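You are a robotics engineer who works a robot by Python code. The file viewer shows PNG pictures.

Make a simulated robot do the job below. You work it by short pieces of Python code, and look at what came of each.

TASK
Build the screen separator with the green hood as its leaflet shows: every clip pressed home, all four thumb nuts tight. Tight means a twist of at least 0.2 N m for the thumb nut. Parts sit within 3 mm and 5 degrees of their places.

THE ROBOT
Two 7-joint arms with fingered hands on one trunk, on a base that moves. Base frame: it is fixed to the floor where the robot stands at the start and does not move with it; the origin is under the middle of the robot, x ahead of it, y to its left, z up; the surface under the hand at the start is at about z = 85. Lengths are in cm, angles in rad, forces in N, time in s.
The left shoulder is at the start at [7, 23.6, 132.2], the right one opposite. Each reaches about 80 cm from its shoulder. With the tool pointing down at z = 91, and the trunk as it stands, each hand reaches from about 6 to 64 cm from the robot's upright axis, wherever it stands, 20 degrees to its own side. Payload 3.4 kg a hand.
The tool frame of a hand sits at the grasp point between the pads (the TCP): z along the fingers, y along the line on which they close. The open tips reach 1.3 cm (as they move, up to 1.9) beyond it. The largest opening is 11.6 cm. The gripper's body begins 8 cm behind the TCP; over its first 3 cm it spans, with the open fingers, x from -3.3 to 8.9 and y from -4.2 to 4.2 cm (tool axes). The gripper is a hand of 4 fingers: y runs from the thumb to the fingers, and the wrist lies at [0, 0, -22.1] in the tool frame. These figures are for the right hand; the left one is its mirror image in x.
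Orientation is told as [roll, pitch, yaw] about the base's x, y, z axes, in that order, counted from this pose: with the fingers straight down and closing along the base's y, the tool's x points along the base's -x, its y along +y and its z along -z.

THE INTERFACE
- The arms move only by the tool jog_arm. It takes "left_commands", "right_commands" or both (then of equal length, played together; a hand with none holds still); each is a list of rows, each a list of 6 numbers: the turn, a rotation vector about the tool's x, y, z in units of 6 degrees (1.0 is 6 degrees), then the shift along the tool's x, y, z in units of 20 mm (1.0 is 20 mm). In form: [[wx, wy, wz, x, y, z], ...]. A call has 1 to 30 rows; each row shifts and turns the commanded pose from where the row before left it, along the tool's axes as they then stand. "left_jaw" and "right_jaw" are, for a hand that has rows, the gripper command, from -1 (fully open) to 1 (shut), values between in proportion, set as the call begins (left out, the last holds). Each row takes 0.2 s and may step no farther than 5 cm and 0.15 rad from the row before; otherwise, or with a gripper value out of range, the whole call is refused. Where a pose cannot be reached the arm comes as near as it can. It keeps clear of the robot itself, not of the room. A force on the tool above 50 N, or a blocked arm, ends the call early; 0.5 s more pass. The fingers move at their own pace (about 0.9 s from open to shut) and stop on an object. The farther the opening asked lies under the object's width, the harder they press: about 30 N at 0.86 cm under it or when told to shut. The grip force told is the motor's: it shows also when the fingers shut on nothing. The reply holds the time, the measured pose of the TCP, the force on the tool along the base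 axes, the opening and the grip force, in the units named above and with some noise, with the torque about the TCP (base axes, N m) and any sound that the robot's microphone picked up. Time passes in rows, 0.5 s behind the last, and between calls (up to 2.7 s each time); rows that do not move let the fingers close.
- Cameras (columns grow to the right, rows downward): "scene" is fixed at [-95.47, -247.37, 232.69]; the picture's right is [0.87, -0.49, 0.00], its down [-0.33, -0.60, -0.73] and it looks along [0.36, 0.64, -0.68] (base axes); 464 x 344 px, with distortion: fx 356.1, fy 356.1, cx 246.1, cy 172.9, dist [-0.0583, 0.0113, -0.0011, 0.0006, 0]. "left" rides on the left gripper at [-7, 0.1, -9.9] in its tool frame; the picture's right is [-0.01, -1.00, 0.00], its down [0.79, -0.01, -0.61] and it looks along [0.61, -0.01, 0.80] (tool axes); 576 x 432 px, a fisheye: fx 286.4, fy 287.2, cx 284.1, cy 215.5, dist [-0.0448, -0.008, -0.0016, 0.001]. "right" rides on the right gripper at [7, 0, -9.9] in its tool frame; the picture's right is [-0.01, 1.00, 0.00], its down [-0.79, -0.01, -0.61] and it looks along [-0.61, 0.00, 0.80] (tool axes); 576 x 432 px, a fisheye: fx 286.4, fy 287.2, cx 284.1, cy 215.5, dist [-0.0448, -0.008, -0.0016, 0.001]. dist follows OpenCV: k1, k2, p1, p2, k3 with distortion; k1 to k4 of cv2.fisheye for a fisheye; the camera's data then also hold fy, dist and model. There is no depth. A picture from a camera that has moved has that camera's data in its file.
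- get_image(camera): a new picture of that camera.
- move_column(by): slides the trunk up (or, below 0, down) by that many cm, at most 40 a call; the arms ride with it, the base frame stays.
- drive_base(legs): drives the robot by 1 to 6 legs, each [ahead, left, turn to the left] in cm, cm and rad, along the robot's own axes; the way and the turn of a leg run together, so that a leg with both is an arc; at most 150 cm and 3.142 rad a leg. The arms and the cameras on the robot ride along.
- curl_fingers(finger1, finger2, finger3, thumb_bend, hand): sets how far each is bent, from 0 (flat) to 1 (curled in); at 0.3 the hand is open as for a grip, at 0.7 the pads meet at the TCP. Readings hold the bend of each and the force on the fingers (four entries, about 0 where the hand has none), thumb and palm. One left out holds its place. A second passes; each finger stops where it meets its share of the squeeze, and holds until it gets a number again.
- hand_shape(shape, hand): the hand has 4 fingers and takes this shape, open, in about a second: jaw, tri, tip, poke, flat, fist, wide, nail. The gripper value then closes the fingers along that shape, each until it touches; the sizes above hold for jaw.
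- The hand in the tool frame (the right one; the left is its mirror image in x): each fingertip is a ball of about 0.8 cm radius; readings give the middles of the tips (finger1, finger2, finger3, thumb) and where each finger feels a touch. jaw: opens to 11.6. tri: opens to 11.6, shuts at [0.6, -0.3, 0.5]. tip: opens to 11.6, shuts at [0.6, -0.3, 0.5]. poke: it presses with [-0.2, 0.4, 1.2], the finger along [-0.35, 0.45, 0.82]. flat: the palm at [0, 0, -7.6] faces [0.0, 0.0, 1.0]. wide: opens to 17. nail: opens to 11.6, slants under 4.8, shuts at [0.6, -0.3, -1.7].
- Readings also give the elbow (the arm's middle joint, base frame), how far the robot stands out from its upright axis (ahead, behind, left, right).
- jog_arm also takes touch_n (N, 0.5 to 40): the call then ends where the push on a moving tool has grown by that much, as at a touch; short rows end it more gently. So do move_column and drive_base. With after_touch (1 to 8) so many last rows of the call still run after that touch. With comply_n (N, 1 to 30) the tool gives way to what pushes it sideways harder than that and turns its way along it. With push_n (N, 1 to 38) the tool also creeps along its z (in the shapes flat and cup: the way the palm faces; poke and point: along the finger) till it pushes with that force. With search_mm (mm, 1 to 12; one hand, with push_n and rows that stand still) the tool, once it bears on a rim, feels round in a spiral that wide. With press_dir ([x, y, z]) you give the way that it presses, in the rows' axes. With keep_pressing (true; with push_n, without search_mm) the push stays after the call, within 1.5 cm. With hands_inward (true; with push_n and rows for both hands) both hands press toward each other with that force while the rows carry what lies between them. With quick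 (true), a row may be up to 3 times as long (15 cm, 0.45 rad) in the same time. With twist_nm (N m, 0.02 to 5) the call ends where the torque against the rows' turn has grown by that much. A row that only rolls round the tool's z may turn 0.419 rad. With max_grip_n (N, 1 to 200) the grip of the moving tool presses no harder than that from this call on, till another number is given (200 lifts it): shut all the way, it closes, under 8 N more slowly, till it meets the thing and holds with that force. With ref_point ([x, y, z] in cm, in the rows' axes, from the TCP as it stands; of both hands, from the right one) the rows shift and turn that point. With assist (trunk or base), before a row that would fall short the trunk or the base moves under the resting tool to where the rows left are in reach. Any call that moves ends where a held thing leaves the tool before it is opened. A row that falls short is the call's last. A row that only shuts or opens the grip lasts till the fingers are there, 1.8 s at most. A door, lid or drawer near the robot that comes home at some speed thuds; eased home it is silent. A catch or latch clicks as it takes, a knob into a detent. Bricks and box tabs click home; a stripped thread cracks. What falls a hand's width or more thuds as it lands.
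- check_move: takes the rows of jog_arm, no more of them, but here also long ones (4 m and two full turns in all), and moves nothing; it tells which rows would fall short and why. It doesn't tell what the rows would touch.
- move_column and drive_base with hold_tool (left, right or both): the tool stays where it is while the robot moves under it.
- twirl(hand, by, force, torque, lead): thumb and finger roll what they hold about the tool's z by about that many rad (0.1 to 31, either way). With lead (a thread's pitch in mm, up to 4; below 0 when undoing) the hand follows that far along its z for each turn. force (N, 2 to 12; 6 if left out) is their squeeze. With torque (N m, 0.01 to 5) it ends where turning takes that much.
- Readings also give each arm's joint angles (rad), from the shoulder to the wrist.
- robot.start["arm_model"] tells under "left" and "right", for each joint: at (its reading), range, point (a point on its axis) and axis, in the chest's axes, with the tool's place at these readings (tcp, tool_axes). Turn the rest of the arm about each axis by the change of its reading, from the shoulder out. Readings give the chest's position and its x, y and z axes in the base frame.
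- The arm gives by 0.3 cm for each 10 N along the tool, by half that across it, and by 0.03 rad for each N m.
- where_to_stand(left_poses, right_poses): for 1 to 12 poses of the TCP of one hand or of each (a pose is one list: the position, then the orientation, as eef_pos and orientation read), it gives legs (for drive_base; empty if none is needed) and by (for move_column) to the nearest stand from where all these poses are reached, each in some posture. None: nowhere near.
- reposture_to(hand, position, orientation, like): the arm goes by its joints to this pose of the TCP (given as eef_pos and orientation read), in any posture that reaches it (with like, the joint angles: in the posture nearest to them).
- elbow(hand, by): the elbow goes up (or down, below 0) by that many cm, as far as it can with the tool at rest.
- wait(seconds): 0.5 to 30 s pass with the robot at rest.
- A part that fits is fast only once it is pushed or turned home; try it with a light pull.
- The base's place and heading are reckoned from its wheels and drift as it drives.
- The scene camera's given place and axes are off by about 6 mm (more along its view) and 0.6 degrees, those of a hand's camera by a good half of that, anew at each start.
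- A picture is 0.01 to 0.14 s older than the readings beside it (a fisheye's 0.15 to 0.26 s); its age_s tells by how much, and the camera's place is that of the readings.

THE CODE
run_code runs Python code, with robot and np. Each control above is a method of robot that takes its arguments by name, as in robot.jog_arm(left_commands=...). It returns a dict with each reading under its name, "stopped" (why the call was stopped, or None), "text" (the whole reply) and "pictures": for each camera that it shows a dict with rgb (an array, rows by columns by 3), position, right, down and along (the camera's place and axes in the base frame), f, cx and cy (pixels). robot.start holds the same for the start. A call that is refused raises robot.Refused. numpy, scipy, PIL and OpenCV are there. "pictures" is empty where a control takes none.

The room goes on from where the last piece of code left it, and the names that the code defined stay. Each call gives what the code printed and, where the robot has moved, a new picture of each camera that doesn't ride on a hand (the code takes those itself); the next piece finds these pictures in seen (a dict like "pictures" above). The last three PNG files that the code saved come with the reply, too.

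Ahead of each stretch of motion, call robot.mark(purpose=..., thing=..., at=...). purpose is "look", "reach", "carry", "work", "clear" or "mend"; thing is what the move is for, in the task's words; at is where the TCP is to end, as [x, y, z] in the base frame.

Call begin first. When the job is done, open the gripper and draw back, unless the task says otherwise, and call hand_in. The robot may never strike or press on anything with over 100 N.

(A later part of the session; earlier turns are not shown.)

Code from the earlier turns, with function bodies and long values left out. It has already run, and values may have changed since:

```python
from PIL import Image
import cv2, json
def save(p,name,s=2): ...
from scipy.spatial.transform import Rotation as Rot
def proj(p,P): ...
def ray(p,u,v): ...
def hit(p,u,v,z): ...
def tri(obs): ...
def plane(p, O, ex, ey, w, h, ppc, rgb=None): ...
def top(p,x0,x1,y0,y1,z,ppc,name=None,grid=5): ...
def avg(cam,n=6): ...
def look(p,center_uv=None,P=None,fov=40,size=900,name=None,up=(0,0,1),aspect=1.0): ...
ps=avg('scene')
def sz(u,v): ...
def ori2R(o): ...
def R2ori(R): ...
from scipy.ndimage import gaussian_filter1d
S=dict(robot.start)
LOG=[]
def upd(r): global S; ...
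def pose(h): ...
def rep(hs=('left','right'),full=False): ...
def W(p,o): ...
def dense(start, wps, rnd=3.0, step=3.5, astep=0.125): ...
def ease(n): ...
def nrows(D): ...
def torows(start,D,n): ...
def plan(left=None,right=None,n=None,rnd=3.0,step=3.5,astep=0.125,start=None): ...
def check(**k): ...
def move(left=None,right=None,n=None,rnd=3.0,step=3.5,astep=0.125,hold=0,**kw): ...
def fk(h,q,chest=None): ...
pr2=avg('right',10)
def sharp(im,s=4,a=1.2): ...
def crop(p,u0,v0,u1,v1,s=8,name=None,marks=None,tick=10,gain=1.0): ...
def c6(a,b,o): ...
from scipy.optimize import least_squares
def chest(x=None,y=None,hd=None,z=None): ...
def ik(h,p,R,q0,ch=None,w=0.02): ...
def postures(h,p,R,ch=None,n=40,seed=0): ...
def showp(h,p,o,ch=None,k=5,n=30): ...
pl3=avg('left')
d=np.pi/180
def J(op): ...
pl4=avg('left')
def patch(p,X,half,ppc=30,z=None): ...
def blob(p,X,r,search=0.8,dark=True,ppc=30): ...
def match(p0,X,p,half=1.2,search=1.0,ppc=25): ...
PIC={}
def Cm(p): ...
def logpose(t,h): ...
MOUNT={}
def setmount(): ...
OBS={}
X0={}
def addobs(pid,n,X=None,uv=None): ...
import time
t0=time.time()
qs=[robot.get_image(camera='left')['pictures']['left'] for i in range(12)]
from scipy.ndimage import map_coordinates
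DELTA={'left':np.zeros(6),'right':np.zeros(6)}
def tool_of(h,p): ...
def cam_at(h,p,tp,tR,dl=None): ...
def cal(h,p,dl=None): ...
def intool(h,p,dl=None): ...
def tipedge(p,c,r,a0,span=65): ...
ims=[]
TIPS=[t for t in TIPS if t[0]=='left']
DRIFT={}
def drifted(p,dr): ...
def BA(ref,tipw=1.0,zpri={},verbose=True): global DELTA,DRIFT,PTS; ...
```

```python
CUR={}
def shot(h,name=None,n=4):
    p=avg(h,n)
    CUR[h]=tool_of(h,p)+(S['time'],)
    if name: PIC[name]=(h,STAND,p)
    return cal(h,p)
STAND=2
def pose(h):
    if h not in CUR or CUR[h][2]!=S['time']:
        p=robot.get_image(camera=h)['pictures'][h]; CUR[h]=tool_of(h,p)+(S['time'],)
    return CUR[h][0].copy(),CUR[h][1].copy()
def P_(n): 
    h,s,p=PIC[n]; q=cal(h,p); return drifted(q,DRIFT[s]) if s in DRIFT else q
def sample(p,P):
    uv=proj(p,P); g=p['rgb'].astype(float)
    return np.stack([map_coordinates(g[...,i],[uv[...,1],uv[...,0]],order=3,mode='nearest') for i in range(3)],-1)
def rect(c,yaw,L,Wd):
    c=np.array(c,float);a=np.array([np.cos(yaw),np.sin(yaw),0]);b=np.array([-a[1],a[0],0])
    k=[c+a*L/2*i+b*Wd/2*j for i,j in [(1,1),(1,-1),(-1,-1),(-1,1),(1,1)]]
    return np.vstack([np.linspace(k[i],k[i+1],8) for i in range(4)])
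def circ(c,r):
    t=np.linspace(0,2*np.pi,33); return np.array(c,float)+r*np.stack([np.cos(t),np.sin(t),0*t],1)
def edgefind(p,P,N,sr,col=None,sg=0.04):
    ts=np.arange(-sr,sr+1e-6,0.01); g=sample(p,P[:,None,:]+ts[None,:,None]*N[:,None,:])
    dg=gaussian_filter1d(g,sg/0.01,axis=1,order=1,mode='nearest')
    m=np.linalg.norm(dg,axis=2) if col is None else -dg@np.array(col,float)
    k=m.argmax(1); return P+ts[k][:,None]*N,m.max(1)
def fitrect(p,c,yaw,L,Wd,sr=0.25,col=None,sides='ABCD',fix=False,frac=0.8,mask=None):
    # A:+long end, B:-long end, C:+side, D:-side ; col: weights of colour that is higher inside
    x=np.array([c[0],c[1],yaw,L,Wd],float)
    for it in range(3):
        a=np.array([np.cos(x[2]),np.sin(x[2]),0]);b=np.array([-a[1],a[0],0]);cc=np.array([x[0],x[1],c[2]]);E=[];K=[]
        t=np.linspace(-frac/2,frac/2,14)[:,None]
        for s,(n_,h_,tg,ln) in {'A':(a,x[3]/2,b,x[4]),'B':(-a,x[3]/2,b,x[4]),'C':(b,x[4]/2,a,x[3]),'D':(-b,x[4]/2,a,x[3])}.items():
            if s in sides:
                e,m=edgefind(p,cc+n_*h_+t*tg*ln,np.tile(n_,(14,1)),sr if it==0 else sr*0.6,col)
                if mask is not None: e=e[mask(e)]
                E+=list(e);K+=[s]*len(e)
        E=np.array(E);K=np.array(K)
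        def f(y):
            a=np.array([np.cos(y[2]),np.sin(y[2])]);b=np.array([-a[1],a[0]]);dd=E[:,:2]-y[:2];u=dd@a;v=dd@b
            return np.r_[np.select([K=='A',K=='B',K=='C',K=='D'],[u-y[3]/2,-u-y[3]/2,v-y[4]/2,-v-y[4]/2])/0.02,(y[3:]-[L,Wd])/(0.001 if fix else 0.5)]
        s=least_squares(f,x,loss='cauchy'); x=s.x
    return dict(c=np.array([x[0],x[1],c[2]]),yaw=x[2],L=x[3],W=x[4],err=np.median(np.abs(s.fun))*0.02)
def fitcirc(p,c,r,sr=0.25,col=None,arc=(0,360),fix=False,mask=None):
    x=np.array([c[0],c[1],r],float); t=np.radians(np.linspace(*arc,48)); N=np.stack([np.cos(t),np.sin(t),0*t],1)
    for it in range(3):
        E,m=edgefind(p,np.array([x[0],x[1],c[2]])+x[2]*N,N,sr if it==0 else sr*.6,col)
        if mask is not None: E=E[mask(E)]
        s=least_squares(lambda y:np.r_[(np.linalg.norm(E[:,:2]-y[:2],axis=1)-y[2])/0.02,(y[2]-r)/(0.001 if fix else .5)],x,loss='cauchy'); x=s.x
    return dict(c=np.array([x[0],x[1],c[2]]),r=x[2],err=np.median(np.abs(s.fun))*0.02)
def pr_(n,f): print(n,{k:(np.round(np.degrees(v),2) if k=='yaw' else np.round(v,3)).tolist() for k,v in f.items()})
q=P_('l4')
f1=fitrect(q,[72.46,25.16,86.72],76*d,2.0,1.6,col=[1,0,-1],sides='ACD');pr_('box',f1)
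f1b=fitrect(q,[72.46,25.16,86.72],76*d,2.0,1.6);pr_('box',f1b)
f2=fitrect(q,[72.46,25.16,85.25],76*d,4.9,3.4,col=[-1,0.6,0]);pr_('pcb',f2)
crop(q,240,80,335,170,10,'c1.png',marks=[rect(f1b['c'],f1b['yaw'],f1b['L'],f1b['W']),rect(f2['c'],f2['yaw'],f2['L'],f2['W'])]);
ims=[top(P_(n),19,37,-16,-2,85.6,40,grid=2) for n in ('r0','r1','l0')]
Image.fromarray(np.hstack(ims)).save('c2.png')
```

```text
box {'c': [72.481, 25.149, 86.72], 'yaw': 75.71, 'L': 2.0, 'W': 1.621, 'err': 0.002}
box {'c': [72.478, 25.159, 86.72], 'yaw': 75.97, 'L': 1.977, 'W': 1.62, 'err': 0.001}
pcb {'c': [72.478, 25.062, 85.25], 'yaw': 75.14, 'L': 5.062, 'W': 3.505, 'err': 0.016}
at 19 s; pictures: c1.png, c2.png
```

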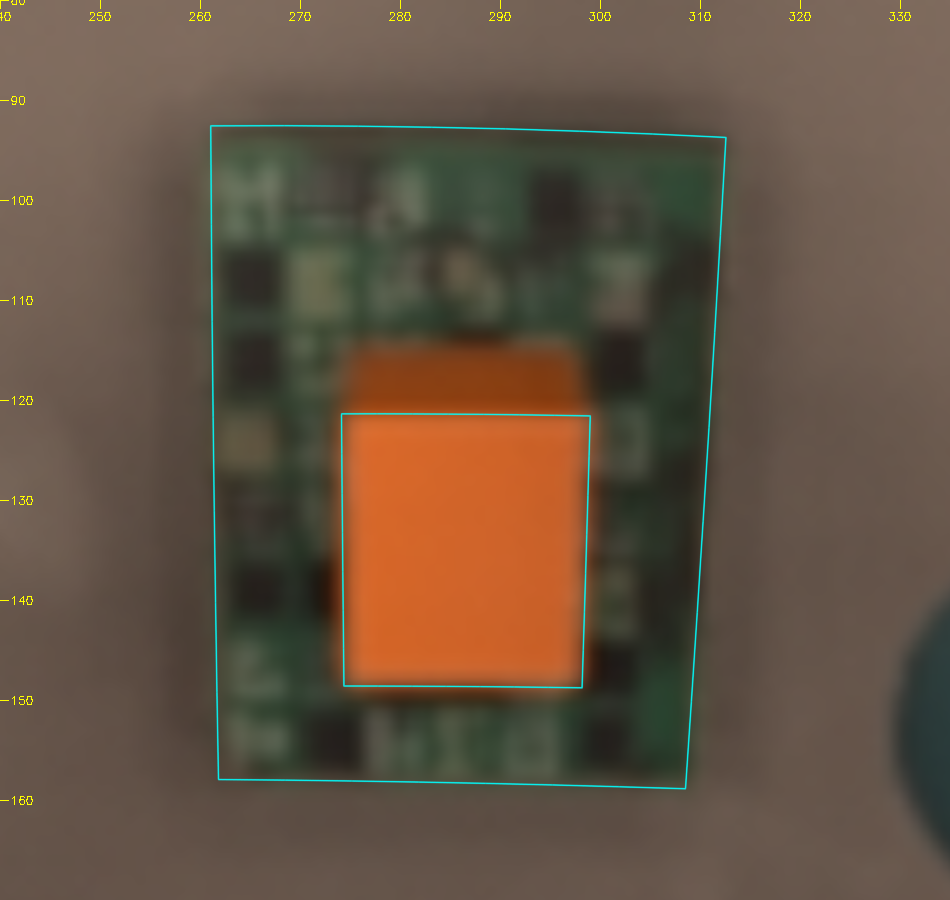

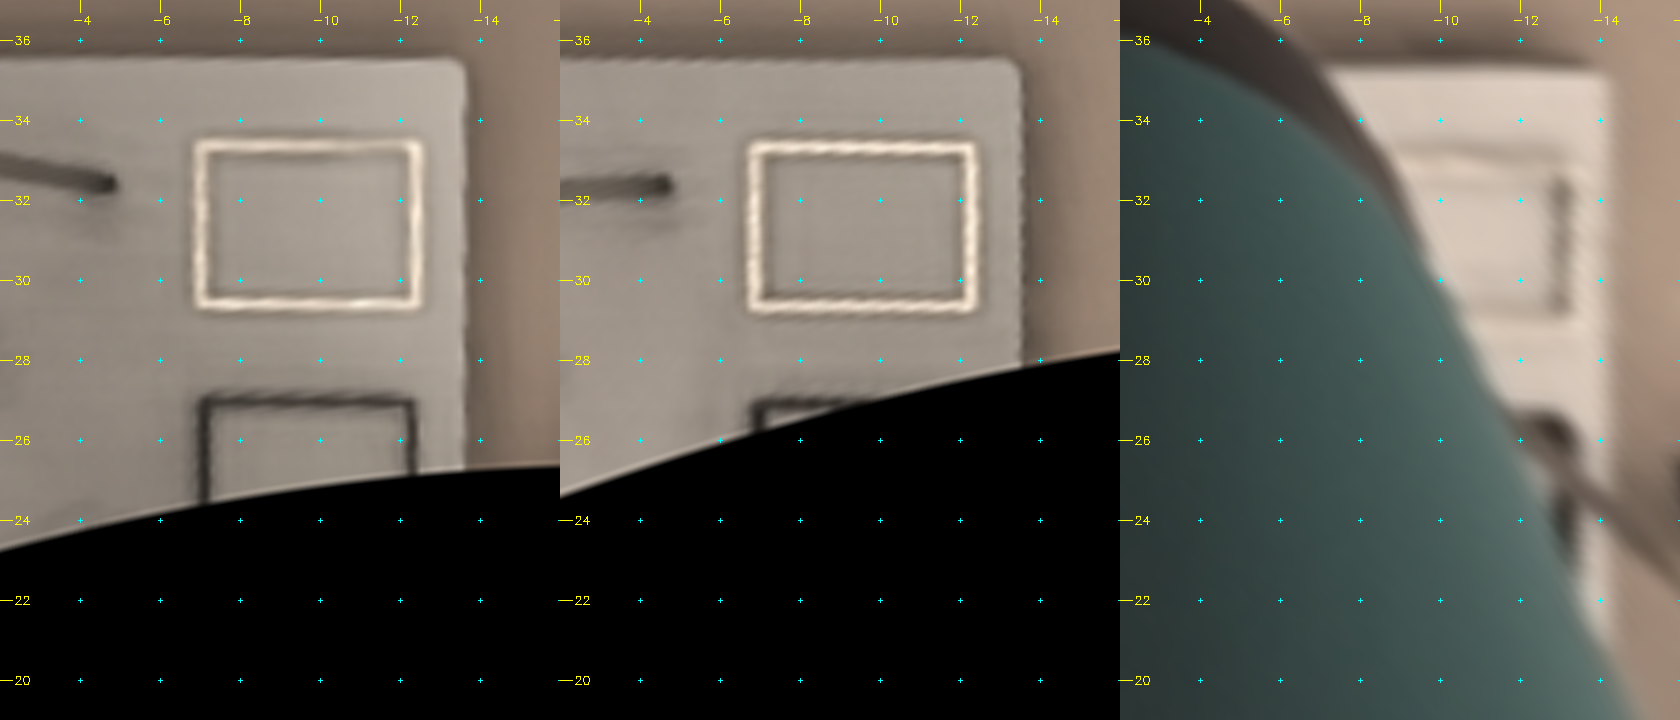

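```python
def pinchpose(c,yaw,px,tz=0.48,R=None):
    R=ori2R([0,0,yaw]) if R is None else R
    return (np.array(c,float)-R@np.array([px,0,tz]),R)
g=pinchpose([72.48,25.15,86.38],(75.8-180)*d,1.9)
robot.mark(purpose='reach',thing='circuit board',at=list(g[0].round(1)))
move(left=[g],step=2.2); rep(('left',))
print(pose('left')[0]-g[0],R2ori(pose('left')[1])/d)
q=shot('left','l5'); save(q,'l.png')
print('box in tool',pose('left')[1].T@(np.array([72.48,25.15,86.72])-pose('left')[0]))
f=fitrect(q,[72.48,25.15,86.72],76*d,2.0,1.6);pr_('box',f)
```

```text
t 20.2 stopped: None base [4.6, -6.6, -0.431] chest z 124.9 out [54.5, 26.3, 61.9, 43.8]
left [72.24, 24.12, 91.41] [0.005, 0.001, -1.817] F [-0.2, -0.1, 0.8] M [-0.02, -0.01, 0.0] open 4.33 grip 0.0 
   q [-1.145, 2.384, -0.07, 1.002, 2.859, -0.892, -0.367] elb [46.66, 20.39, 130.51] ff [0.1, 0.0, 0.1, 0.1, 0.1, 0.0]
  > left hand out of reach, approached as far as the arm can: row 3 (row 3: joint 1, 5 at its end (1 is at the shoulder); short by 2.2 cm and 0.0 rad)
  > left joints allow a turn about the tool's z of: [2.793, -3.316]
  > stops so far: 1
[0.21602476 0.68546668 4.54126125] [   0.3468759     0.17687714 -104.1334392 ]
box in tool [ 1.16807511 -0.06826244  4.6845621 ]
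box {'c': [72.469, 25.151, 86.72], 'yaw': 75.56, 'L': 2.018, 'W': 1.619, 'err': 0.007}
at 20 s; pictures: scene, l.png
```

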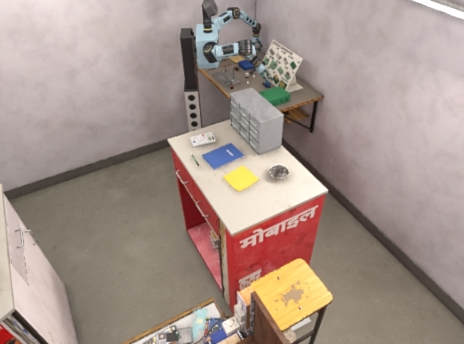

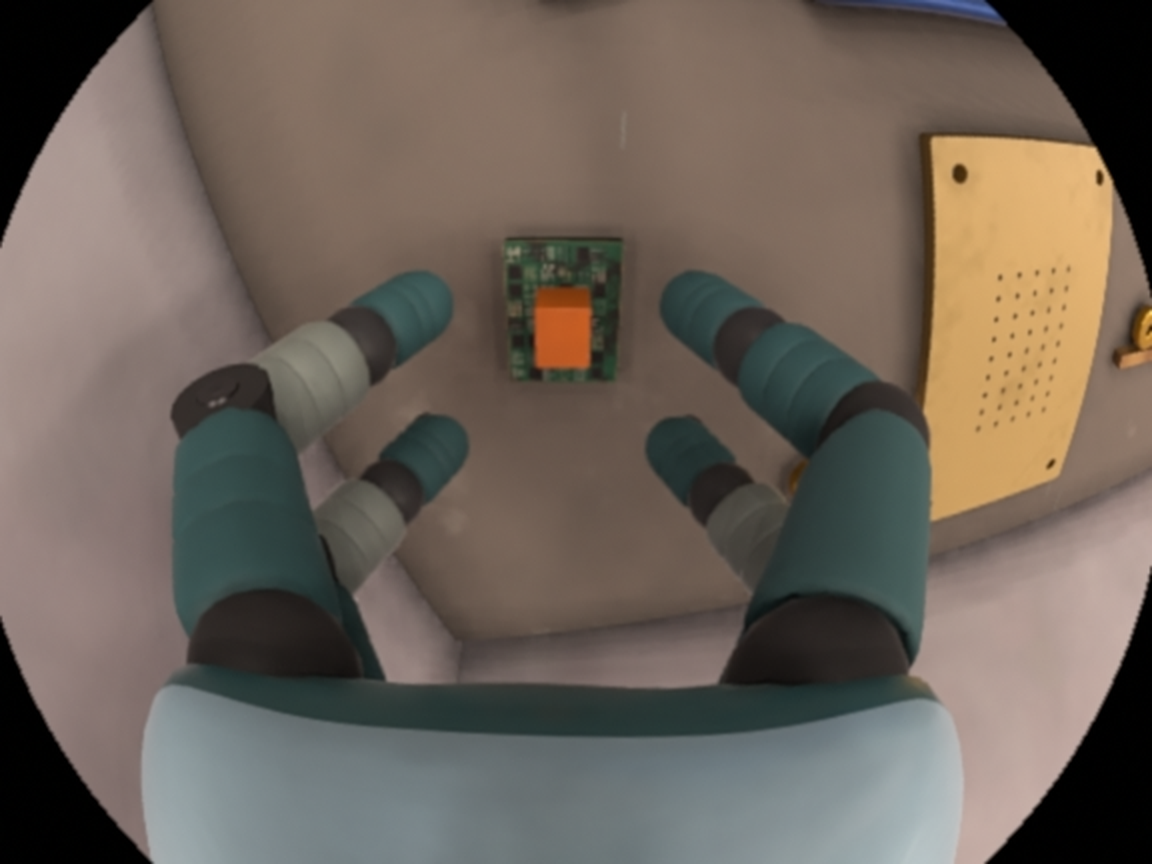

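```python
def jpath(h,q1,q0=None,n=21,ch=None):
    q0=np.array(S[h+'_joint angles'] if q0 is None else q0); out=[fk(h,q0+(q1-q0)*t,ch) for t in np.linspace(0,1,n)]
    P=np.array([o[0] for o in out]); E=np.array([o[2][3] for o in out]); return P,E
for tgt in ([44,-34,106],[40,-38,106]):
    out=postures('right',tgt,ori2R([0,0,0]),n=40)
    for m,q,e in out[:14]:
        P,E=jpath('right',q); print(tgt,'m%.2f'%m,q.round(2),e.round(0),'tcp',P.min(0).round(0),P.max(0).round(0),'elb',E.min(0).round(0))
check(right=[W([44,-34,106],[0,0,0])])
```

```text
[44, -34, 106] m0.61 [ 1.91  0.48 -1.88  1.68  1.85 -1.4  -0.88] [ 19. -51. 133.] tcp [ 27. -71.  98.] [ 45. -34. 108.] elb [ -8. -58. 118.]
[44, -34, 106] m0.56 [ 2.01  0.45 -2.01  1.68 -1.19  1.31  2.23] [ 19. -50. 135.] tcp [ 43. -65. 100.] [ 48. -26. 118.] elb [ -8. -58. 119.]
[44, -34, 106] m0.55 [ 2.02  0.45 -2.01  1.68 -1.18  1.31  2.23] [ 19. -50. 135.] tcp [ 43. -65. 100.] [ 48. -26. 118.] elb [ -8. -58. 119.]
[44, -34, 106] m0.46 [ 1.72  0.52 -1.66  1.68 -1.44  1.54  2.29] [ 19. -52. 129.] tcp [ 43. -61. 100.] [ 49. -30. 119.] elb [ -8. -58. 118.]
[44, -34, 106] m0.28 [ 2.23  0.31 -2.29  1.68  2.21 -1.12 -1.02] [ 19. -47. 140.] tcp [ 28. -69.  98.] [ 45. -29. 107.] elb [ -8. -58. 119.]
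[44, -34, 106] m0.14 [ 1.33  0.46 -1.19  1.68 -1.76  1.86  2.29] [ 20. -51. 120.] tcp [ 43. -57. 100.] [ 50. -33. 120.] elb [ -8. -57. 114.]
[44, -34, 106] m0.02 [ 1.2   0.4  -1.02  1.68  1.25 -1.98 -0.89] [ 20. -50. 117.] tcp [ 25. -74.  96.] [ 45. -34. 110.] elb [ -7. -57. 112.]
[44, -34, 106] m0.00 [ 2.43  0.09 -2.57  1.68 -0.54  0.94  1.88] [ 19. -41. 144.] tcp [ 41. -68. 100.] [ 53. -16. 117.] elb [ -8. -58. 118.]
[44, -34, 106] m0.00 [ 1.17  0.39 -0.99  1.68  1.22 -2.01 -0.9 ] [ 20. -49. 116.] tcp [ 24. -74.  96.] [ 45. -34. 110.] elb [ -8. -57. 112.]
[44, -34, 106] m0.00 [ 1.17  0.39 -0.99  1.68  1.22 -2.01 -0.9 ] [ 20. -49. 116.] tcp [ 24. -74.  96.] [ 45. -34. 110.] elb [ -8. -57. 112.]
[44, -34, 106] m0.00 [ 1.17  0.39 -0.99  1.68 -1.92  2.01  2.24] [ 20. -49. 116.] tcp [ 41. -56. 100.] [ 50. -34. 120.] elb [ -8. -57. 112.]
[44, -34, 106] m0.00 [ 1.17  0.39 -0.99  1.68  1.22 -2.01 -0.9 ] [ 20. -49. 116.] tcp [ 24. -74.  96.] [ 45. -34. 110.] elb [ -8. -57. 112.]
[40, -38, 106] m0.58 [ 2.01  0.66 -1.99  1.86 -1.27  1.35  2.22] [ 15. -54. 134.] tcp [ 40. -62. 100.] [ 48. -30. 119.] elb [ -9. -59. 121.]
[40, -38, 106] m0.54 [ 1.85  0.71 -1.8   1.86 -1.37  1.47  2.25] [ 15. -55. 131.] tcp [ 40. -60. 100.] [ 48. -32. 119.] elb [ -8. -59. 120.]
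[40, -38, 106] m0.53 [ 1.84  0.71 -1.79  1.85  1.76 -1.48 -0.89] [ 15. -55. 130.] tcp [ 26. -70. 100.] [ 45. -37. 109.] elb [ -8. -59. 120.]
[40, -38, 106] m0.36 [ 1.59  0.72 -1.5   1.86 -1.53  1.65  2.27] [ 15. -55. 126.] tcp [ 39. -57. 100.] [ 49. -34. 119.] elb [ -8. -58. 119.]
[40, -38, 106] m0.22 [ 2.31  0.5  -2.35  1.85  2.14 -1.11 -1.04] [ 15. -50. 140.] tcp [ 28. -68.  99.] [ 45. -33. 107.] elb [ -9. -59. 121.]
[40, -38, 106] m0.14 [ 2.37  0.44 -2.43  1.86 -0.91  1.05  2.05] [ 15. -49. 142.] tcp [ 40. -65. 100.] [ 49. -23. 117.] elb [ -9. -59. 120.]
[40, -38, 106] m0.11 [ 1.25  0.65 -1.1   1.86 -1.75  1.9   2.25] [ 16. -54. 119.] tcp [ 38. -53. 100.] [ 50. -36. 119.] elb [ -8. -58. 115.]
[40, -38, 106] m0.06 [-1.06  2.51  1.07  1.85  1.93 -1.3  -0.94] [ 15. -53. 135.] tcp [ 40. -41. 100.] [ 45. -37. 106.] elb [ 15. -53. 135.]
[40, -38, 106] m0.01 [ 1.14  0.59 -0.96  1.85  1.3  -1.99 -0.91] [ 16. -53. 116.] tcp [ 25. -72.  99.] [ 45. -37. 110.] elb [ -8. -57. 114.]
[40, -38, 106] m0.00 [-0.94  2.57  0.93  1.86 -1.12  1.21  2.16] [ 15. -52. 138.] tcp [ 40. -38. 100.] [ 51. -21. 110.] elb [ 15. -53. 135.]
[40, -38, 106] m0.00 [-0.94  2.57  0.93  1.86 -1.12  1.21  2.16] [ 15. -52. 138.] tcp [ 40. -38. 100.] [ 51. -21. 110.] elb [ 15. -53. 135.]
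[40, -38, 106] m0.00 [ 1.12  0.58 -0.94  1.85  1.29 -2.01 -0.91] [ 16. -53. 116.] tcp [ 24. -72.  99.] [ 45. -37. 110.] elb [ -8. -57. 113.]
[40, -38, 106] m0.00 [ 1.12  0.58 -0.94  1.85  1.29 -2.01 -0.91] [ 16. -53. 116.] tcp [ 24. -72.  99.] [ 45. -37. 110.] elb [ -8. -57. 113.]
[40, -38, 106] m0.00 [ 1.12  0.58 -0.94  1.86 -1.85  2.01  2.23] [ 16. -53. 116.] tcp [ 38. -52. 100.] [ 50. -37. 119.] elb [ -8. -57. 113.]
7 rows: right hand would fall short: row 5, 6 (row 5: joint 1, 2 at its end (1 is at the shoulder); short by 0.8 cm and 0.087 rad; another posture of the arm reaches the last pose; with assist the robot looks for a place from which the rows are in reach)
right fingertips at the last pose, as now bent (base frame): [[42.0, -27.7, 105.6], [45.8, -27.7, 105.6], [45.8, -40.9, 105.6], [42.0, -40.9, 105.5]]
at 20 s; pictures: scene
```

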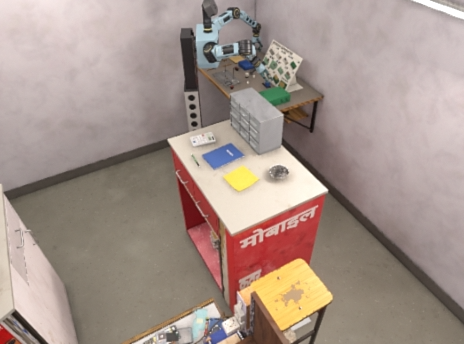

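```python
p0=pose('right')[0]
def dev(P,a,b):
    t=np.clip((P-a)@(b-a)/((b-a)@(b-a)),0,1); return np.linalg.norm(P-(a+t[:,None]*(b-a)),axis=1).max()
for tgt in ([36,-44,106],[31,-48,106],[28,-46,107]):
  for yaw in (0,):
    for q0 in ([1.6,0.8,-1.5,2,1.7,-1.6,-0.9],[1.3,0.8,-1.2,2,1.5,-1.8,-0.9],[1.6,0.8,-1.5,2,-1.5,1.6,2.2],[1.3,0.8,-1.2,2,-1.7,1.8,2.2]):
        q,e=ik('right',np.array(tgt,float),ori2R([0,0,yaw]),np.array(q0)); P,E=jpath('right',q)
        print(tgt,q.round(2),round(e,2),'dev',dev(P,p0,np.array(tgt,float)).round(1),P.min(0).round(0),P.max(0).round(0),'elb',E.min(0).round(0))
for uv in [(252,88),(231,94),(283,113)]: print([hit(ps,*uv,z).round(0) for z in (112,118,124)])
```

```text
[36, -44, 106] [ 1.62  0.96 -1.52  1.96  1.63 -1.64 -1.  ] 0.0 dev 28.4 [ 24. -70. 100.] [ 45. -37. 110.] elb [ -9. -59. 121.]
[36, -44, 106] [ 1.31  0.92 -1.17  1.96  1.5  -1.81 -1.  ] 0.0 dev 28.4 [ 25. -70. 100.] [ 45. -37. 110.] elb [ -8. -58. 119.]
[36, -44, 106] [ 1.61  0.96 -1.51  1.96 -1.52  1.64  2.14] 0.0 dev 19.2 [ 36. -55. 100.] [ 49. -37. 119.] elb [ -9. -59. 121.]
[36, -44, 106] [ 1.3   0.92 -1.16  1.96 -1.65  1.81  2.14] 0.0 dev 17.8 [ 35. -52. 100.] [ 49. -37. 119.] elb [ -8. -58. 119.]
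[31, -48, 106] [ 1.61  1.19 -1.51  2.09  1.63 -1.65 -1.11] 0.0 dev 23.1 [ 23. -70. 100.] [ 45. -37. 111.] elb [-10. -59. 123.]
[31, -48, 106] [ 1.28  1.16 -1.14  2.09  1.55 -1.77 -1.11] 0.0 dev 22.2 [ 23. -69. 100.] [ 45. -37. 111.] elb [ -9. -59. 122.]
[31, -48, 106] [ 1.6   1.19 -1.5   2.09 -1.51  1.65  2.03] 0.0 dev 18.7 [ 31. -53. 100.] [ 49. -37. 119.] elb [-10. -59. 123.]
[31, -48, 106] [ 1.27  1.16 -1.13  2.09 -1.59  1.77  2.04] 0.0 dev 17.9 [ 31. -49. 100.] [ 49. -37. 119.] elb [ -9. -59. 122.]
[28, -46, 107] [ 1.63  1.27 -1.48  2.23  1.67 -1.67 -1.04] 0.0 dev 22.4 [ 23. -68. 100.] [ 45. -37. 111.] elb [-10. -59. 124.]
[28, -46, 107] [ 1.29  1.24 -1.12  2.23  1.61 -1.77 -1.03] 0.0 dev 21.2 [ 23. -67. 100.] [ 45. -37. 110.] elb [ -9. -59. 123.]
[28, -46, 107] [ 1.62  1.27 -1.48  2.23 -1.47  1.67  2.11] 0.0 dev 18.5 [ 28. -50. 100.] [ 48. -37. 119.] elb [-10. -59. 124.]
[28, -46, 107] [ 1.28  1.24 -1.11  2.23 -1.53  1.77  2.11] 0.0 dev 17.2 [ 28. -46. 100.] [ 49. -37. 118.] elb [ -9. -59. 123.]
[array([ 11., -64., 112.]), array([  6., -73., 118.]), array([  1., -83., 124.])]
[array([ -5., -64., 112.]), array([ -9., -73., 118.]), array([-14., -83., 124.])]
[array([ 13., -99., 112.]), array([   7., -107.,  118.]), array([   2., -114.,  124.])]
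at 20 s; pictures: none, as the robot has not moved
```

```python
robot.mark(purpose='clear',thing='right hand, clear of the hood and leaflet',at=[36,-44,106])
try:
    upd(robot.reposture_to(hand='right',position=[36,-44,106],orientation=[0,0,0],like=[1.45,0.94,-1.33,1.96,-1.58,1.72,2.14])); rep()
except robot.Refused as e: print(e)
```

```text
t 24.1 stopped: None base [4.6, -6.6, -0.431] chest z 125.05 out [54.6, 26.3, 61.9, 50.9]
left [72.25, 24.11, 91.41] [0.005, 0.001, -1.817] F [0.3, 0.3, 0.4] M [-0.01, 0.04, 0.0] open 4.33 grip 0.0 
   q [-1.152, 2.377, -0.059, 0.997, 2.848, -0.894, -0.365] elb [46.61, 20.34, 130.37] ff [0.0, 0.0, 0.0, 0.1, 0.0, 0.0]
right [35.99, -43.89, 105.96] [0.002, 0.003, 0.002] F [-0.2, -0.4, -0.1] M [0.02, -0.01, 0.01] open 11.62 grip 0.0 
   q [1.4, 0.939, -1.276, 1.972, -1.602, 1.754, 2.15] elb [9.08, -58.16, 122.87] ff [0.0, 0.0, 0.1, 0.1, 0.0, 0.1]
  > stops so far: 1
at 24 s; pictures: scene
```

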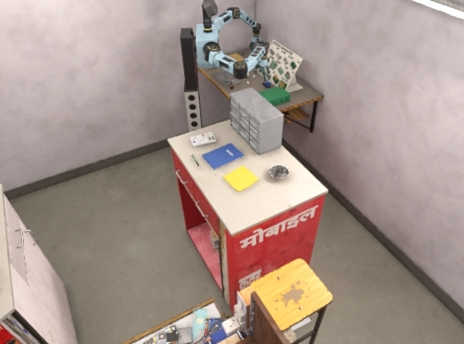

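```python
robot.mark(purpose='reach',thing='circuit board',at=list(g[0].round(1)))
upd(robot.move_column(by=-6.5,hold_tool='left')); rep(('left',))
r=check(left=[g],step=2.0)
if 'every row' in r['text']:
    move(left=[g],step=2.0); rep(('left',))
    print(pose('left')[0]-g[0],R2ori(pose('left')[1])/d)
    q=shot('left','l6'); save(q,'l.png')
    f=fitrect(q,[72.48,25.15,86.72],76*d,2.0,1.6);pr_('box',f)
    print('box in tool',pose('left')[1].T@(f['c']-pose('left')[0]))
```

```text
t 25.6 stopped: None base [4.6, -6.6, -0.431] chest z 118.78 out [54.5, 26.3, 61.8, 51.0]
left [72.16, 24.16, 91.49] [0.005, 0.002, -1.818] F [0.6, -0.4, -1.0] M [0.02, 0.0, -0.02] open 4.33 grip 0.1 
   q [-0.935, 2.403, -0.162, 1.082, 2.82, -0.977, -0.344] elb [45.18, 20.7, 128.31] ff [0.1, 0.0, 0.0, 0.0, 0.1, 0.0]
  > stops so far: 1
3 rows: every row is in reach
left fingertips at the last pose, as now bent (base frame): [[74.5, 20.8, 86.6], [75.4, 24.5, 86.6], [69.8, 25.9, 86.6], [68.8, 22.2, 86.5]]
t 27.4 stopped: None base [4.6, -6.6, -0.431] chest z 118.69 out [54.8, 26.3, 60.7, 50.9]
left [72.07, 23.19, 86.95] [0.002, 0.001, -1.817] F [0.5, 0.1, -0.1] M [0.02, 0.03, 0.0] open 4.33 grip 0.0 
   q [-1.073, 2.313, 0.047, 1.052, 2.632, -0.937, -0.241] elb [45.96, 21.95, 125.0] ff [0.1, 0.0, 0.0, 0.0, 0.0, 0.0]
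  > left joints allow a turn about the tool's z of: [2.793, -3.316]
  > stops so far: 1
[-0.1076321  -0.14055277 -0.0329013 ] [ 2.64506998e-02  2.22442752e-01 -1.04033544e+02]
box {'c': [72.29, 25.204, 86.72], 'yaw': 75.98, 'L': 2.077, 'W': 1.642, 'err': 0.008}
box in tool [ 2.06819894 -0.12160307  0.11507291]
at 27 s; pictures: scene, l.png
```

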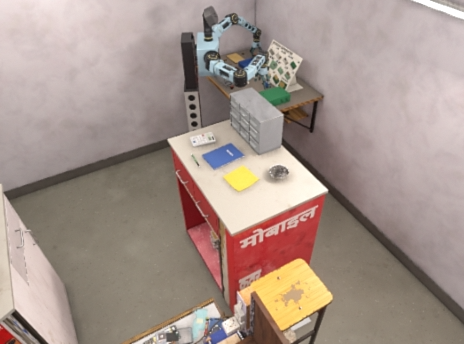

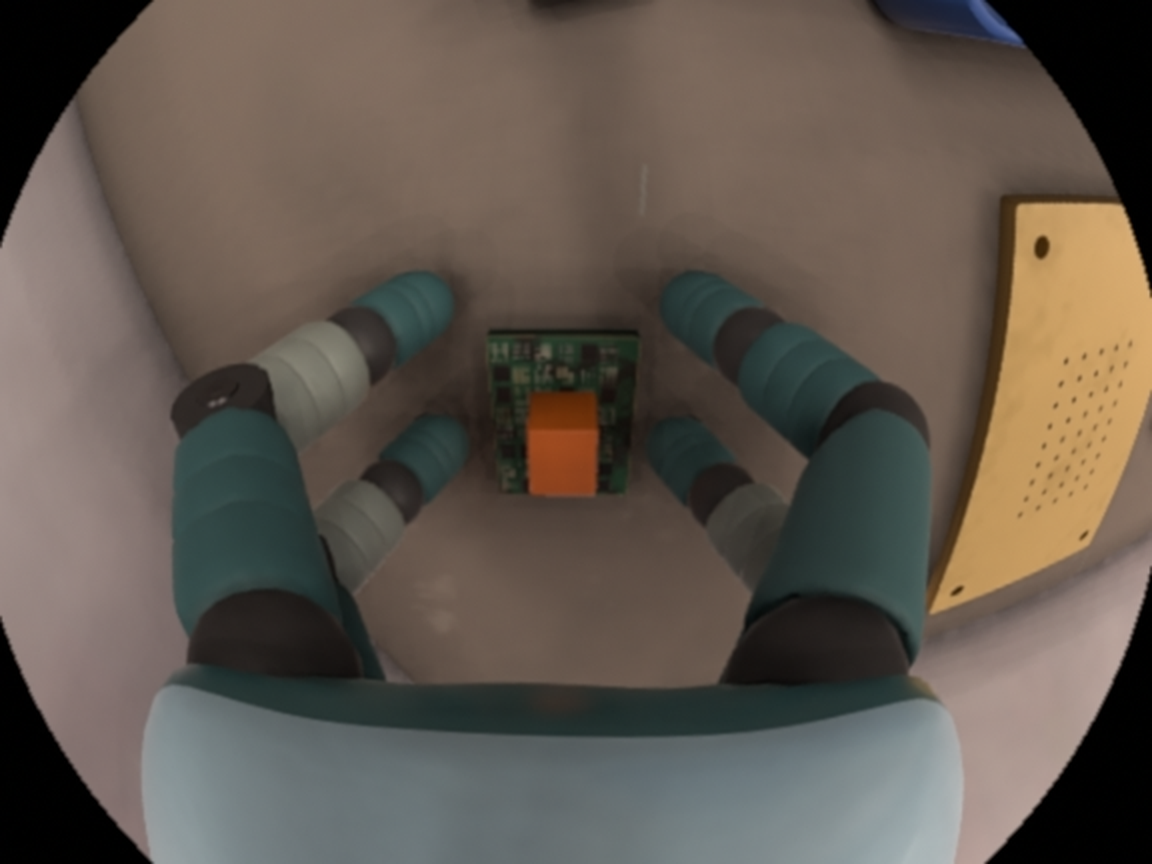

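```python
for n in ('l4','l5','l6'):
    q=P_(n)
    print(n,[ (blob(q,PTS[k],r,search=0.4)-PTS[k]).round(2)[:2].tolist() for k,r in (('tpB',.33),('tpD',.33),('d1',.15),('d2',.15))])
for r in LOG[-6:]:
    print(r['time'],r['left_eef_pos'],r['chest position'],r['robot x, y, heading'],r['chest axes'][0],fk('left',r['left_joint angles'],(np.array(r['chest position']),np.array(r['chest axes']).T))[0].round(2))
for n in ('l4','l5','l6'): print(n,tool_of('left',PIC[n][2])[0].round(2))
```

```text
l4 [[-0.02, 0.02], [-0.01, 0.04], [-0.01, 0.02], [-0.01, 0.03]]
l5 [[-0.05, -0.07], [-0.06, -0.1], [-0.07, -0.08], [-0.08, -0.08]]
code16:16: RuntimeWarning: invalid value encountered in scalar divide
  ci=(w*yy).sum()/w.sum(); cj=(w*xx).sum()/w.sum()
numpy/_core/fromnumeric.py:3860: RuntimeWarning: Mean of empty slice.
  return _methods._mean(a, axis=axis, dtype=dtype,
numpy/_core/_methods.py:144: RuntimeWarning: invalid value encountered in divide
  ret = ret.dtype.type(ret / rcount)
l6 [[-0.37, -0.1], [nan, nan], [-0.43, -0.05], [-0.51, -0.06]]
15.1 [64.88, 14.19, 104.11] [5.12, -7.39, 125.42] [4.6, -6.6, -0.431] [0.9068, -0.4216, -0.0021] [ 64.53  14.35 104.34]
19.0 [72.66, 24.88, 94.53] [5.34, -7.31, 125.16] [4.6, -6.6, -0.431] [0.9068, -0.4217, -0.0027] [72.63 25.   94.86]
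20.2 [72.24, 24.12, 91.41] [5.32, -7.24, 124.9] [4.6, -6.6, -0.431] [0.9068, -0.4215, -0.0025] [72.07 24.26 91.58]
24.1 [72.25, 24.11, 91.41] [5.17, -7.4, 125.05] [4.6, -6.6, -0.431] [0.9068, -0.4216, -0.0028] [71.87 24.23 91.57]
25.6 [72.16, 24.16, 91.49] [5.32, -7.4, 118.78] [4.6, -6.6, -0.431] [0.9068, -0.4216, -0.0028] [72.06 24.15 91.68]
27.4 [72.07, 23.19, 86.95] [5.21, -7.4, 118.69] [4.6, -6.6, -0.431] [0.9068, -0.4216, -0.0028] [71.84 23.23 87.07]
l4 [72.82 24.84 94.49]
l5 [72.23 23.99 91.4 ]
l6 [71.91 23.17 86.83]
at 27 s; pictures: none, as the robot has not moved
```

```python
upd(robot.curl_fingers(hand='left',finger2=0.75,finger3=0.75)); rep(('left',))
print(S['left_fingertips'],S['left_bend'])
q=shot('left','l7'); crop(q,200,130,360,280,7,'c1.png');
```

```text
t 28.4 stopped: None base [4.6, -6.6, -0.431] chest z 118.69 out [54.8, 26.3, 60.6, 51.0]
left [71.99, 23.14, 86.97] [0.002, 0.003, -1.817] F [0.6, -0.1, 1.8] M [0.07, -0.02, 0.01] open 4.33 grip 7.2 
   q [-1.072, 2.313, 0.047, 1.052, 2.63, -0.937, -0.241] elb [45.96, 21.95, 125.0] ff [0.0, 7.5, 7.1, 0.0, 0.0, 0.0]
  > left_touch: [-, [1.9, 0.78, 0.49], [1.84, -0.83, 0.41], -]
  > stops so far: 1
[[-1.89, 2.88, 0.45], [1.9, 1.43, 0.37], [1.86, -1.34, 0.4], [-1.85, -2.86, 0.53]] [0.56, 0.66, 0.66, 0.55]
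at 28 s; pictures: scene, c1.png
```

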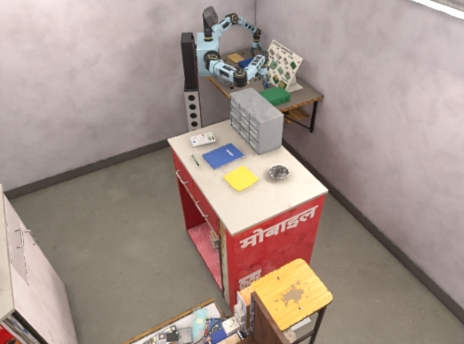

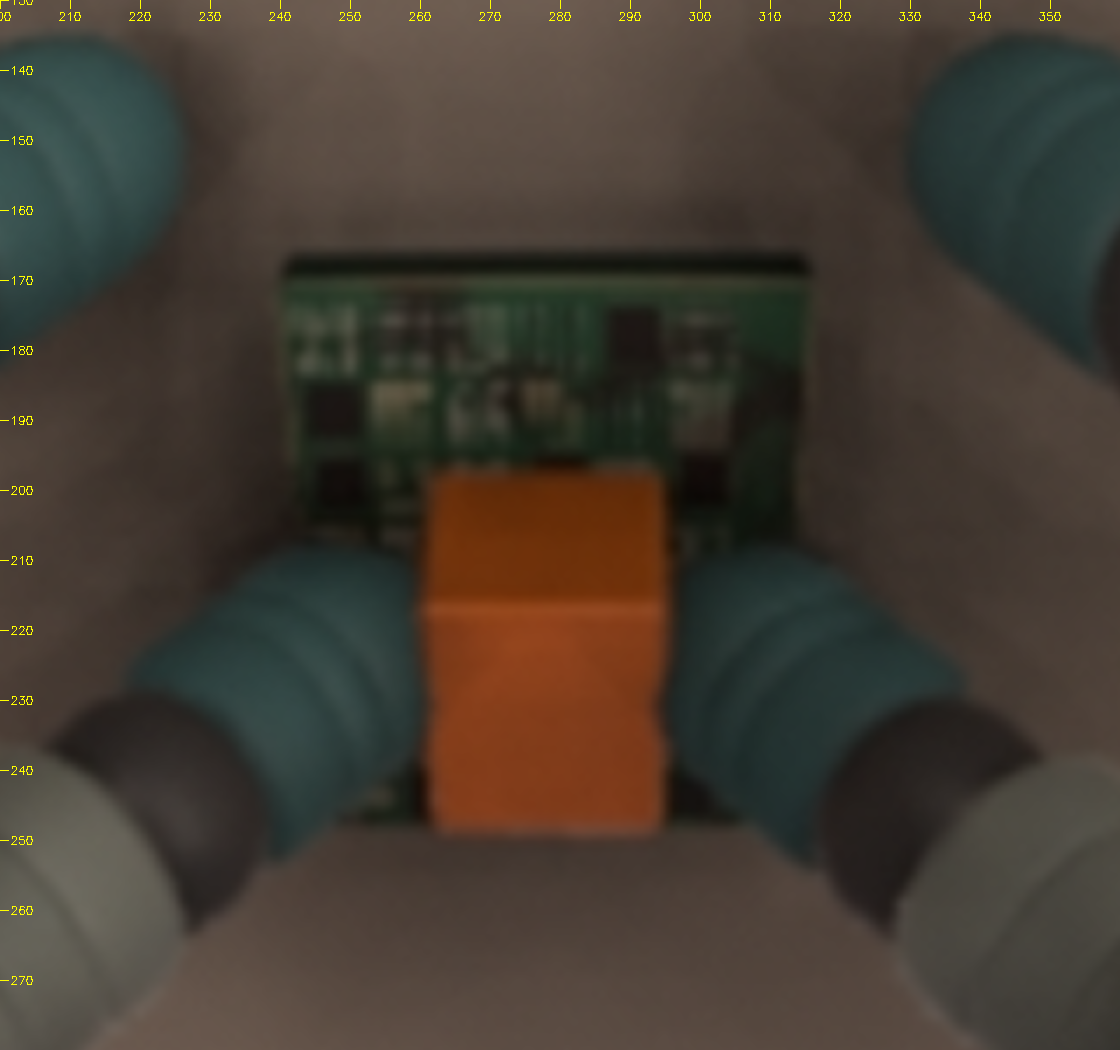

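```python
robot.mark(purpose='carry',thing='circuit board',at=[31.3,-11.7,87.4])
upd(robot.move_column(by=15)); rep()
q=shot('left','l8'); save(q,'l.png')
print('wall',[hit(q,*uv,85.05).round(1) for uv in [(300,300)]])
top(P_('l3'),45,85,20,50,85.05,20,'c1.png',grid=2)
p0=pose('left')[0]
for tgt in ([46,0,101],[44,-8,100],[50,10,103]):
    for q0 in ([0.8,0.8,-1.0,2,1.0,-1.7,1.0],[1.2,0.8,-1.6,2,1.3,-1.4,1.0],[0.4,1.0,-0.6,2,1.0,-1.7,1.0]):
        qq,e=ik('left',np.array(tgt,float),ori2R([0,0,-95*d]),np.array(q0)); P,E=jpath('left',qq)
        print(tgt,qq.round(2),round(e,2),'dev',dev(P,p0,np.array(tgt,float)).round(1),P.min(0).round(0),P.max(0).round(0),'elb',E.max(0).round(0),E[-1].round(0))
```

```text
t 30.9 stopped: None base [4.6, -6.6, -0.431] chest z 133.46 out [54.9, 26.3, 60.7, 51.0]
left [72.04, 23.21, 101.73] [0.0, 0.001, -1.817] F [0.9, 0.1, -0.2] M [-0.01, 0.0, 0.01] open 4.33 grip 7.0 
   q [-1.07, 2.311, 0.049, 1.052, 2.627, -0.941, -0.239] elb [45.5, 21.89, 139.97] ff [0.0, 7.1, 7.1, 0.0, 0.1, 0.0]
right [36.1, -43.95, 114.33] [0.002, 0.003, 0.002] F [0.1, 1.1, -0.4] M [0.0, 0.01, -0.01] open 11.62 grip 0.2 
   q [1.428, 0.944, -1.307, 1.972, -1.588, 1.738, 2.15] elb [9.08, -58.02, 131.34] ff [0.1, 0.0, 0.1, 0.0, 0.0, 0.0]
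  > left_touch: [-, [1.91, 0.81, 0.46], [1.86, -0.76, 0.37], -]
  > stops so far: 1
wall [array([76.7, 53.5, 85. ])]
[46, 0, 101] [ 0.61  1.18 -0.94  2.29  1.15 -1.58  1.35] 0.0 dev 18.0 [46. -0. 96.] [ 72.  31. 102.] elb [ 46.  35. 141.] [ 39.  30. 124.]
[46, 0, 101] [ 1.2   1.25 -1.56  2.29  1.25 -1.39  1.42] 0.0 dev 19.0 [46. -0. 95.] [ 72.  34. 104.] elb [ 46.  35. 143.] [ 41.  29. 129.]
[46, 0, 101] [ 0.3   1.03 -0.58  2.29  1.03 -1.74  1.26] 0.0 dev 18.6 [45. -0. 95.] [ 72.  30. 102.] elb [ 46.  35. 140.] [ 37.  29. 119.]
[44, -8, 100] [ 0.65  0.82 -0.99  2.18  0.99 -1.76  1.47] 0.0 dev 22.8 [43. -8. 91.] [ 72.  33. 102.] elb [ 46.  35. 141.] [ 41.  22. 118.]
[44, -8, 100] [ 1.18  0.93 -1.56  2.18  1.21 -1.46  1.62] 0.0 dev 20.9 [44. -8. 92.] [ 72.  34. 103.] elb [ 46.  35. 142.] [ 45.  22. 126.]
[44, -8, 100] [ 0.45  0.7  -0.78  2.18  0.86 -1.89  1.37] 0.0 dev 24.2 [41. -8. 91.] [ 72.  32. 102.] elb [ 46.  35. 140.] [ 38.  21. 114.]
[50, 10, 103] [ 0.76  1.6  -1.07  2.26  1.39 -1.32  1.03] 0.0 dev 14.0 [ 50.  10. 101.] [ 72.  31. 105.] elb [ 46.  36. 143.] [ 35.  35. 133.]
[50, 10, 103] [ 1.25  1.6  -1.55  2.26  1.38 -1.33  1.03] 0.0 dev 17.4 [ 50.  10. 100.] [ 72.  34. 106.] elb [ 46.  36. 144.] [ 35.  35. 133.]
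[50, 10, 103] [-0.24  1.02  0.15  2.26  1.07 -1.82  0.86] 0.0 dev 11.7 [48. 10. 98.] [ 72.  26. 103.] elb [ 46.  35. 140.] [ 31.  33. 119.]
at 31 s; pictures: scene, l.png, c1.png
```

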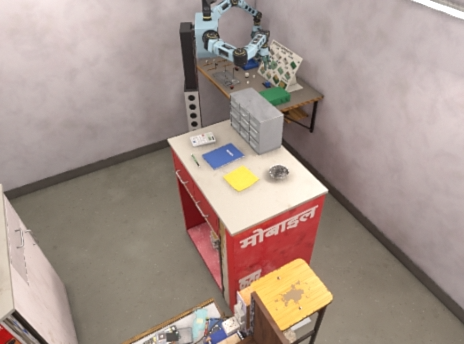

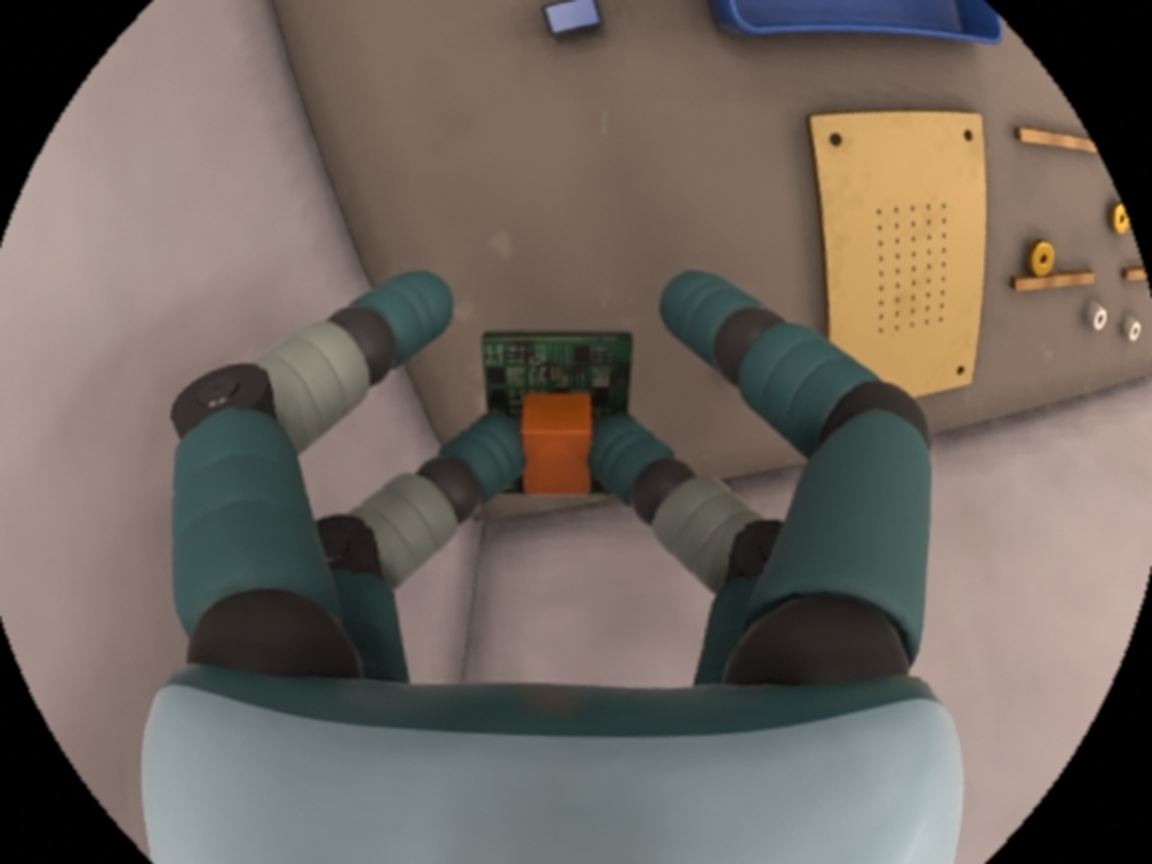

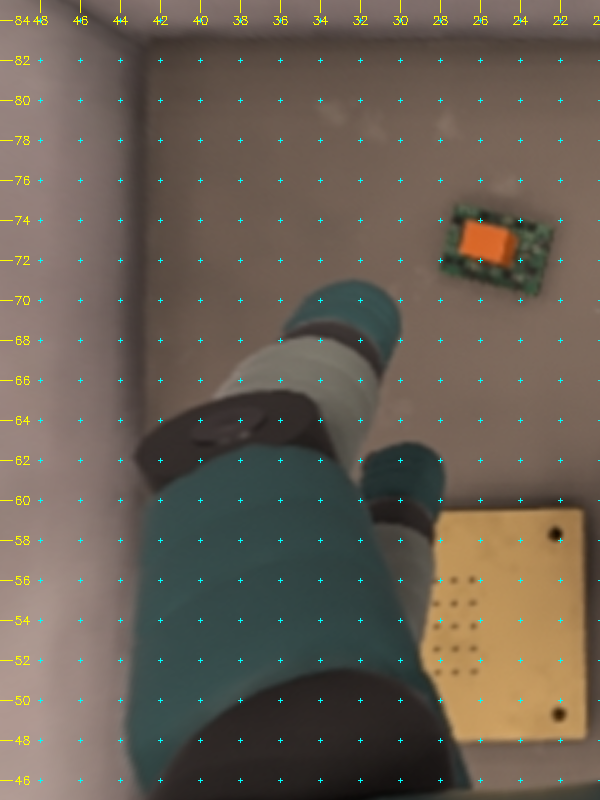

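```python
try:
    upd(robot.reposture_to(hand='left',position=[46.5,1,101.5],orientation=[0,0,-95*d],like=[0.61,1.18,-0.94,2.29,1.15,-1.58,1.35])); rep(('left',))
    k=dict(left=[W([41,-11.7,98],[0,0,-90*d]),W([31.3,-12.2,92.5],[0,0,-90*d])],rnd=4)
    r=check(**k)
    q=shot('left','l9'); save(q,'l.png')
except robot.Refused as e: print(e)
```

```text
t 35.3 stopped: None base [4.6, -6.6, -0.431] chest z 133.38 out [49.3, 26.3, 55.7, 51.0]
left [46.41, 0.95, 101.53] [-0.004, 0.004, -1.657] F [-0.2, -0.1, -0.9] M [-0.02, -0.03, -0.01] open 4.33 grip 6.5 
   q [0.569, 1.218, -0.874, 2.306, 1.171, -1.576, 1.321] elb [38.41, 30.55, 124.73] ff [0.0, 7.0, 6.9, 0.0, 0.1, 0.0]
  > left_touch: [-, [1.9, 0.9, 0.38], [1.88, -0.81, 0.42], -]
  > stops so far: 1
9 rows: every row is in reach
left fingertips at the last pose, as now bent (base frame): [[34.2, -13.9, 92.2], [32.6, -10.1, 92.1], [30.0, -10.1, 92.1], [28.4, -13.9, 92.0]]
at 35 s; pictures: scene, l.png
```

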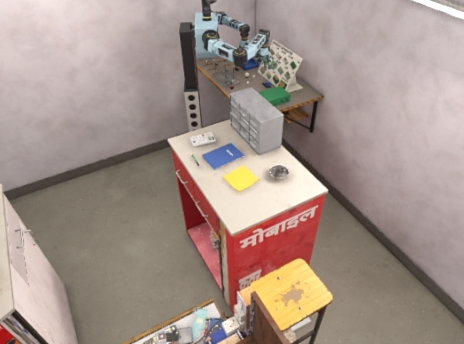

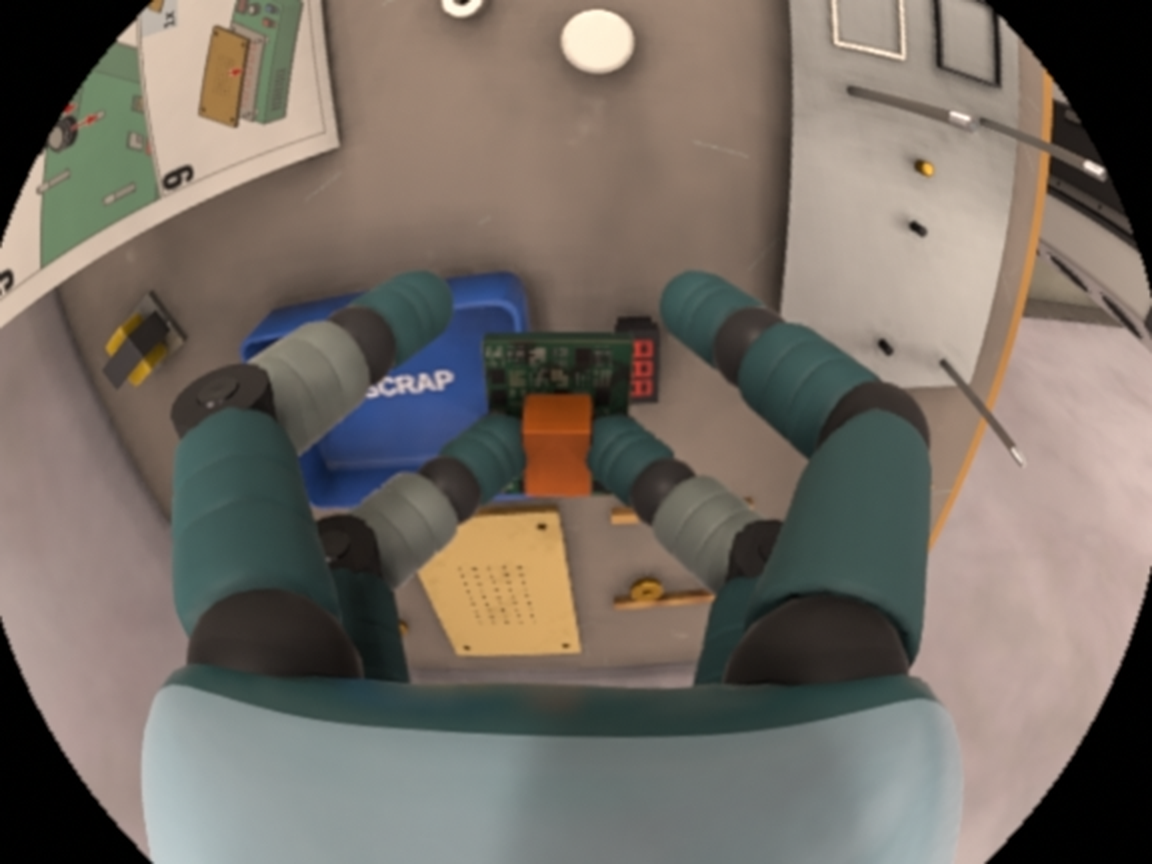

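```python
move(left=[W([41,-11.3,98.5],[0,0,-90*d]),W([31.3,-11.5,94],[0,0,-90*d])],rnd=4); rep(('left',))
q=shot('left','l10',6); save(q,'l.png')
top(q,19,37,-16,0,85.95,50,'c1.png',grid=2);
```

```text
t 37.7 stopped: None base [4.6, -6.6, -0.431] chest z 133.6 out [49.3, 26.3, 44.0, 51.1]
left [31.3, -11.32, 94.19] [0.004, -0.007, -1.575] F [0.1, 0.0, 0.1] M [0.01, 0.0, 0.0] open 4.33 grip 6.9 
   q [0.511, 0.627, -1.299, 2.269, 0.66, -1.744, 1.862] elb [38.13, 18.26, 113.12] ff [0.1, 7.1, 7.0, 0.0, 0.0, 0.1]
  > left_touch: [-, [1.94, 0.75, 0.33], [1.91, -0.85, 0.42], -]
  > left joints allow a turn about the tool's z of: [5.585, -2.094]
  > stops so far: 1
at 38 s; pictures: scene, l.png, c1.png
```

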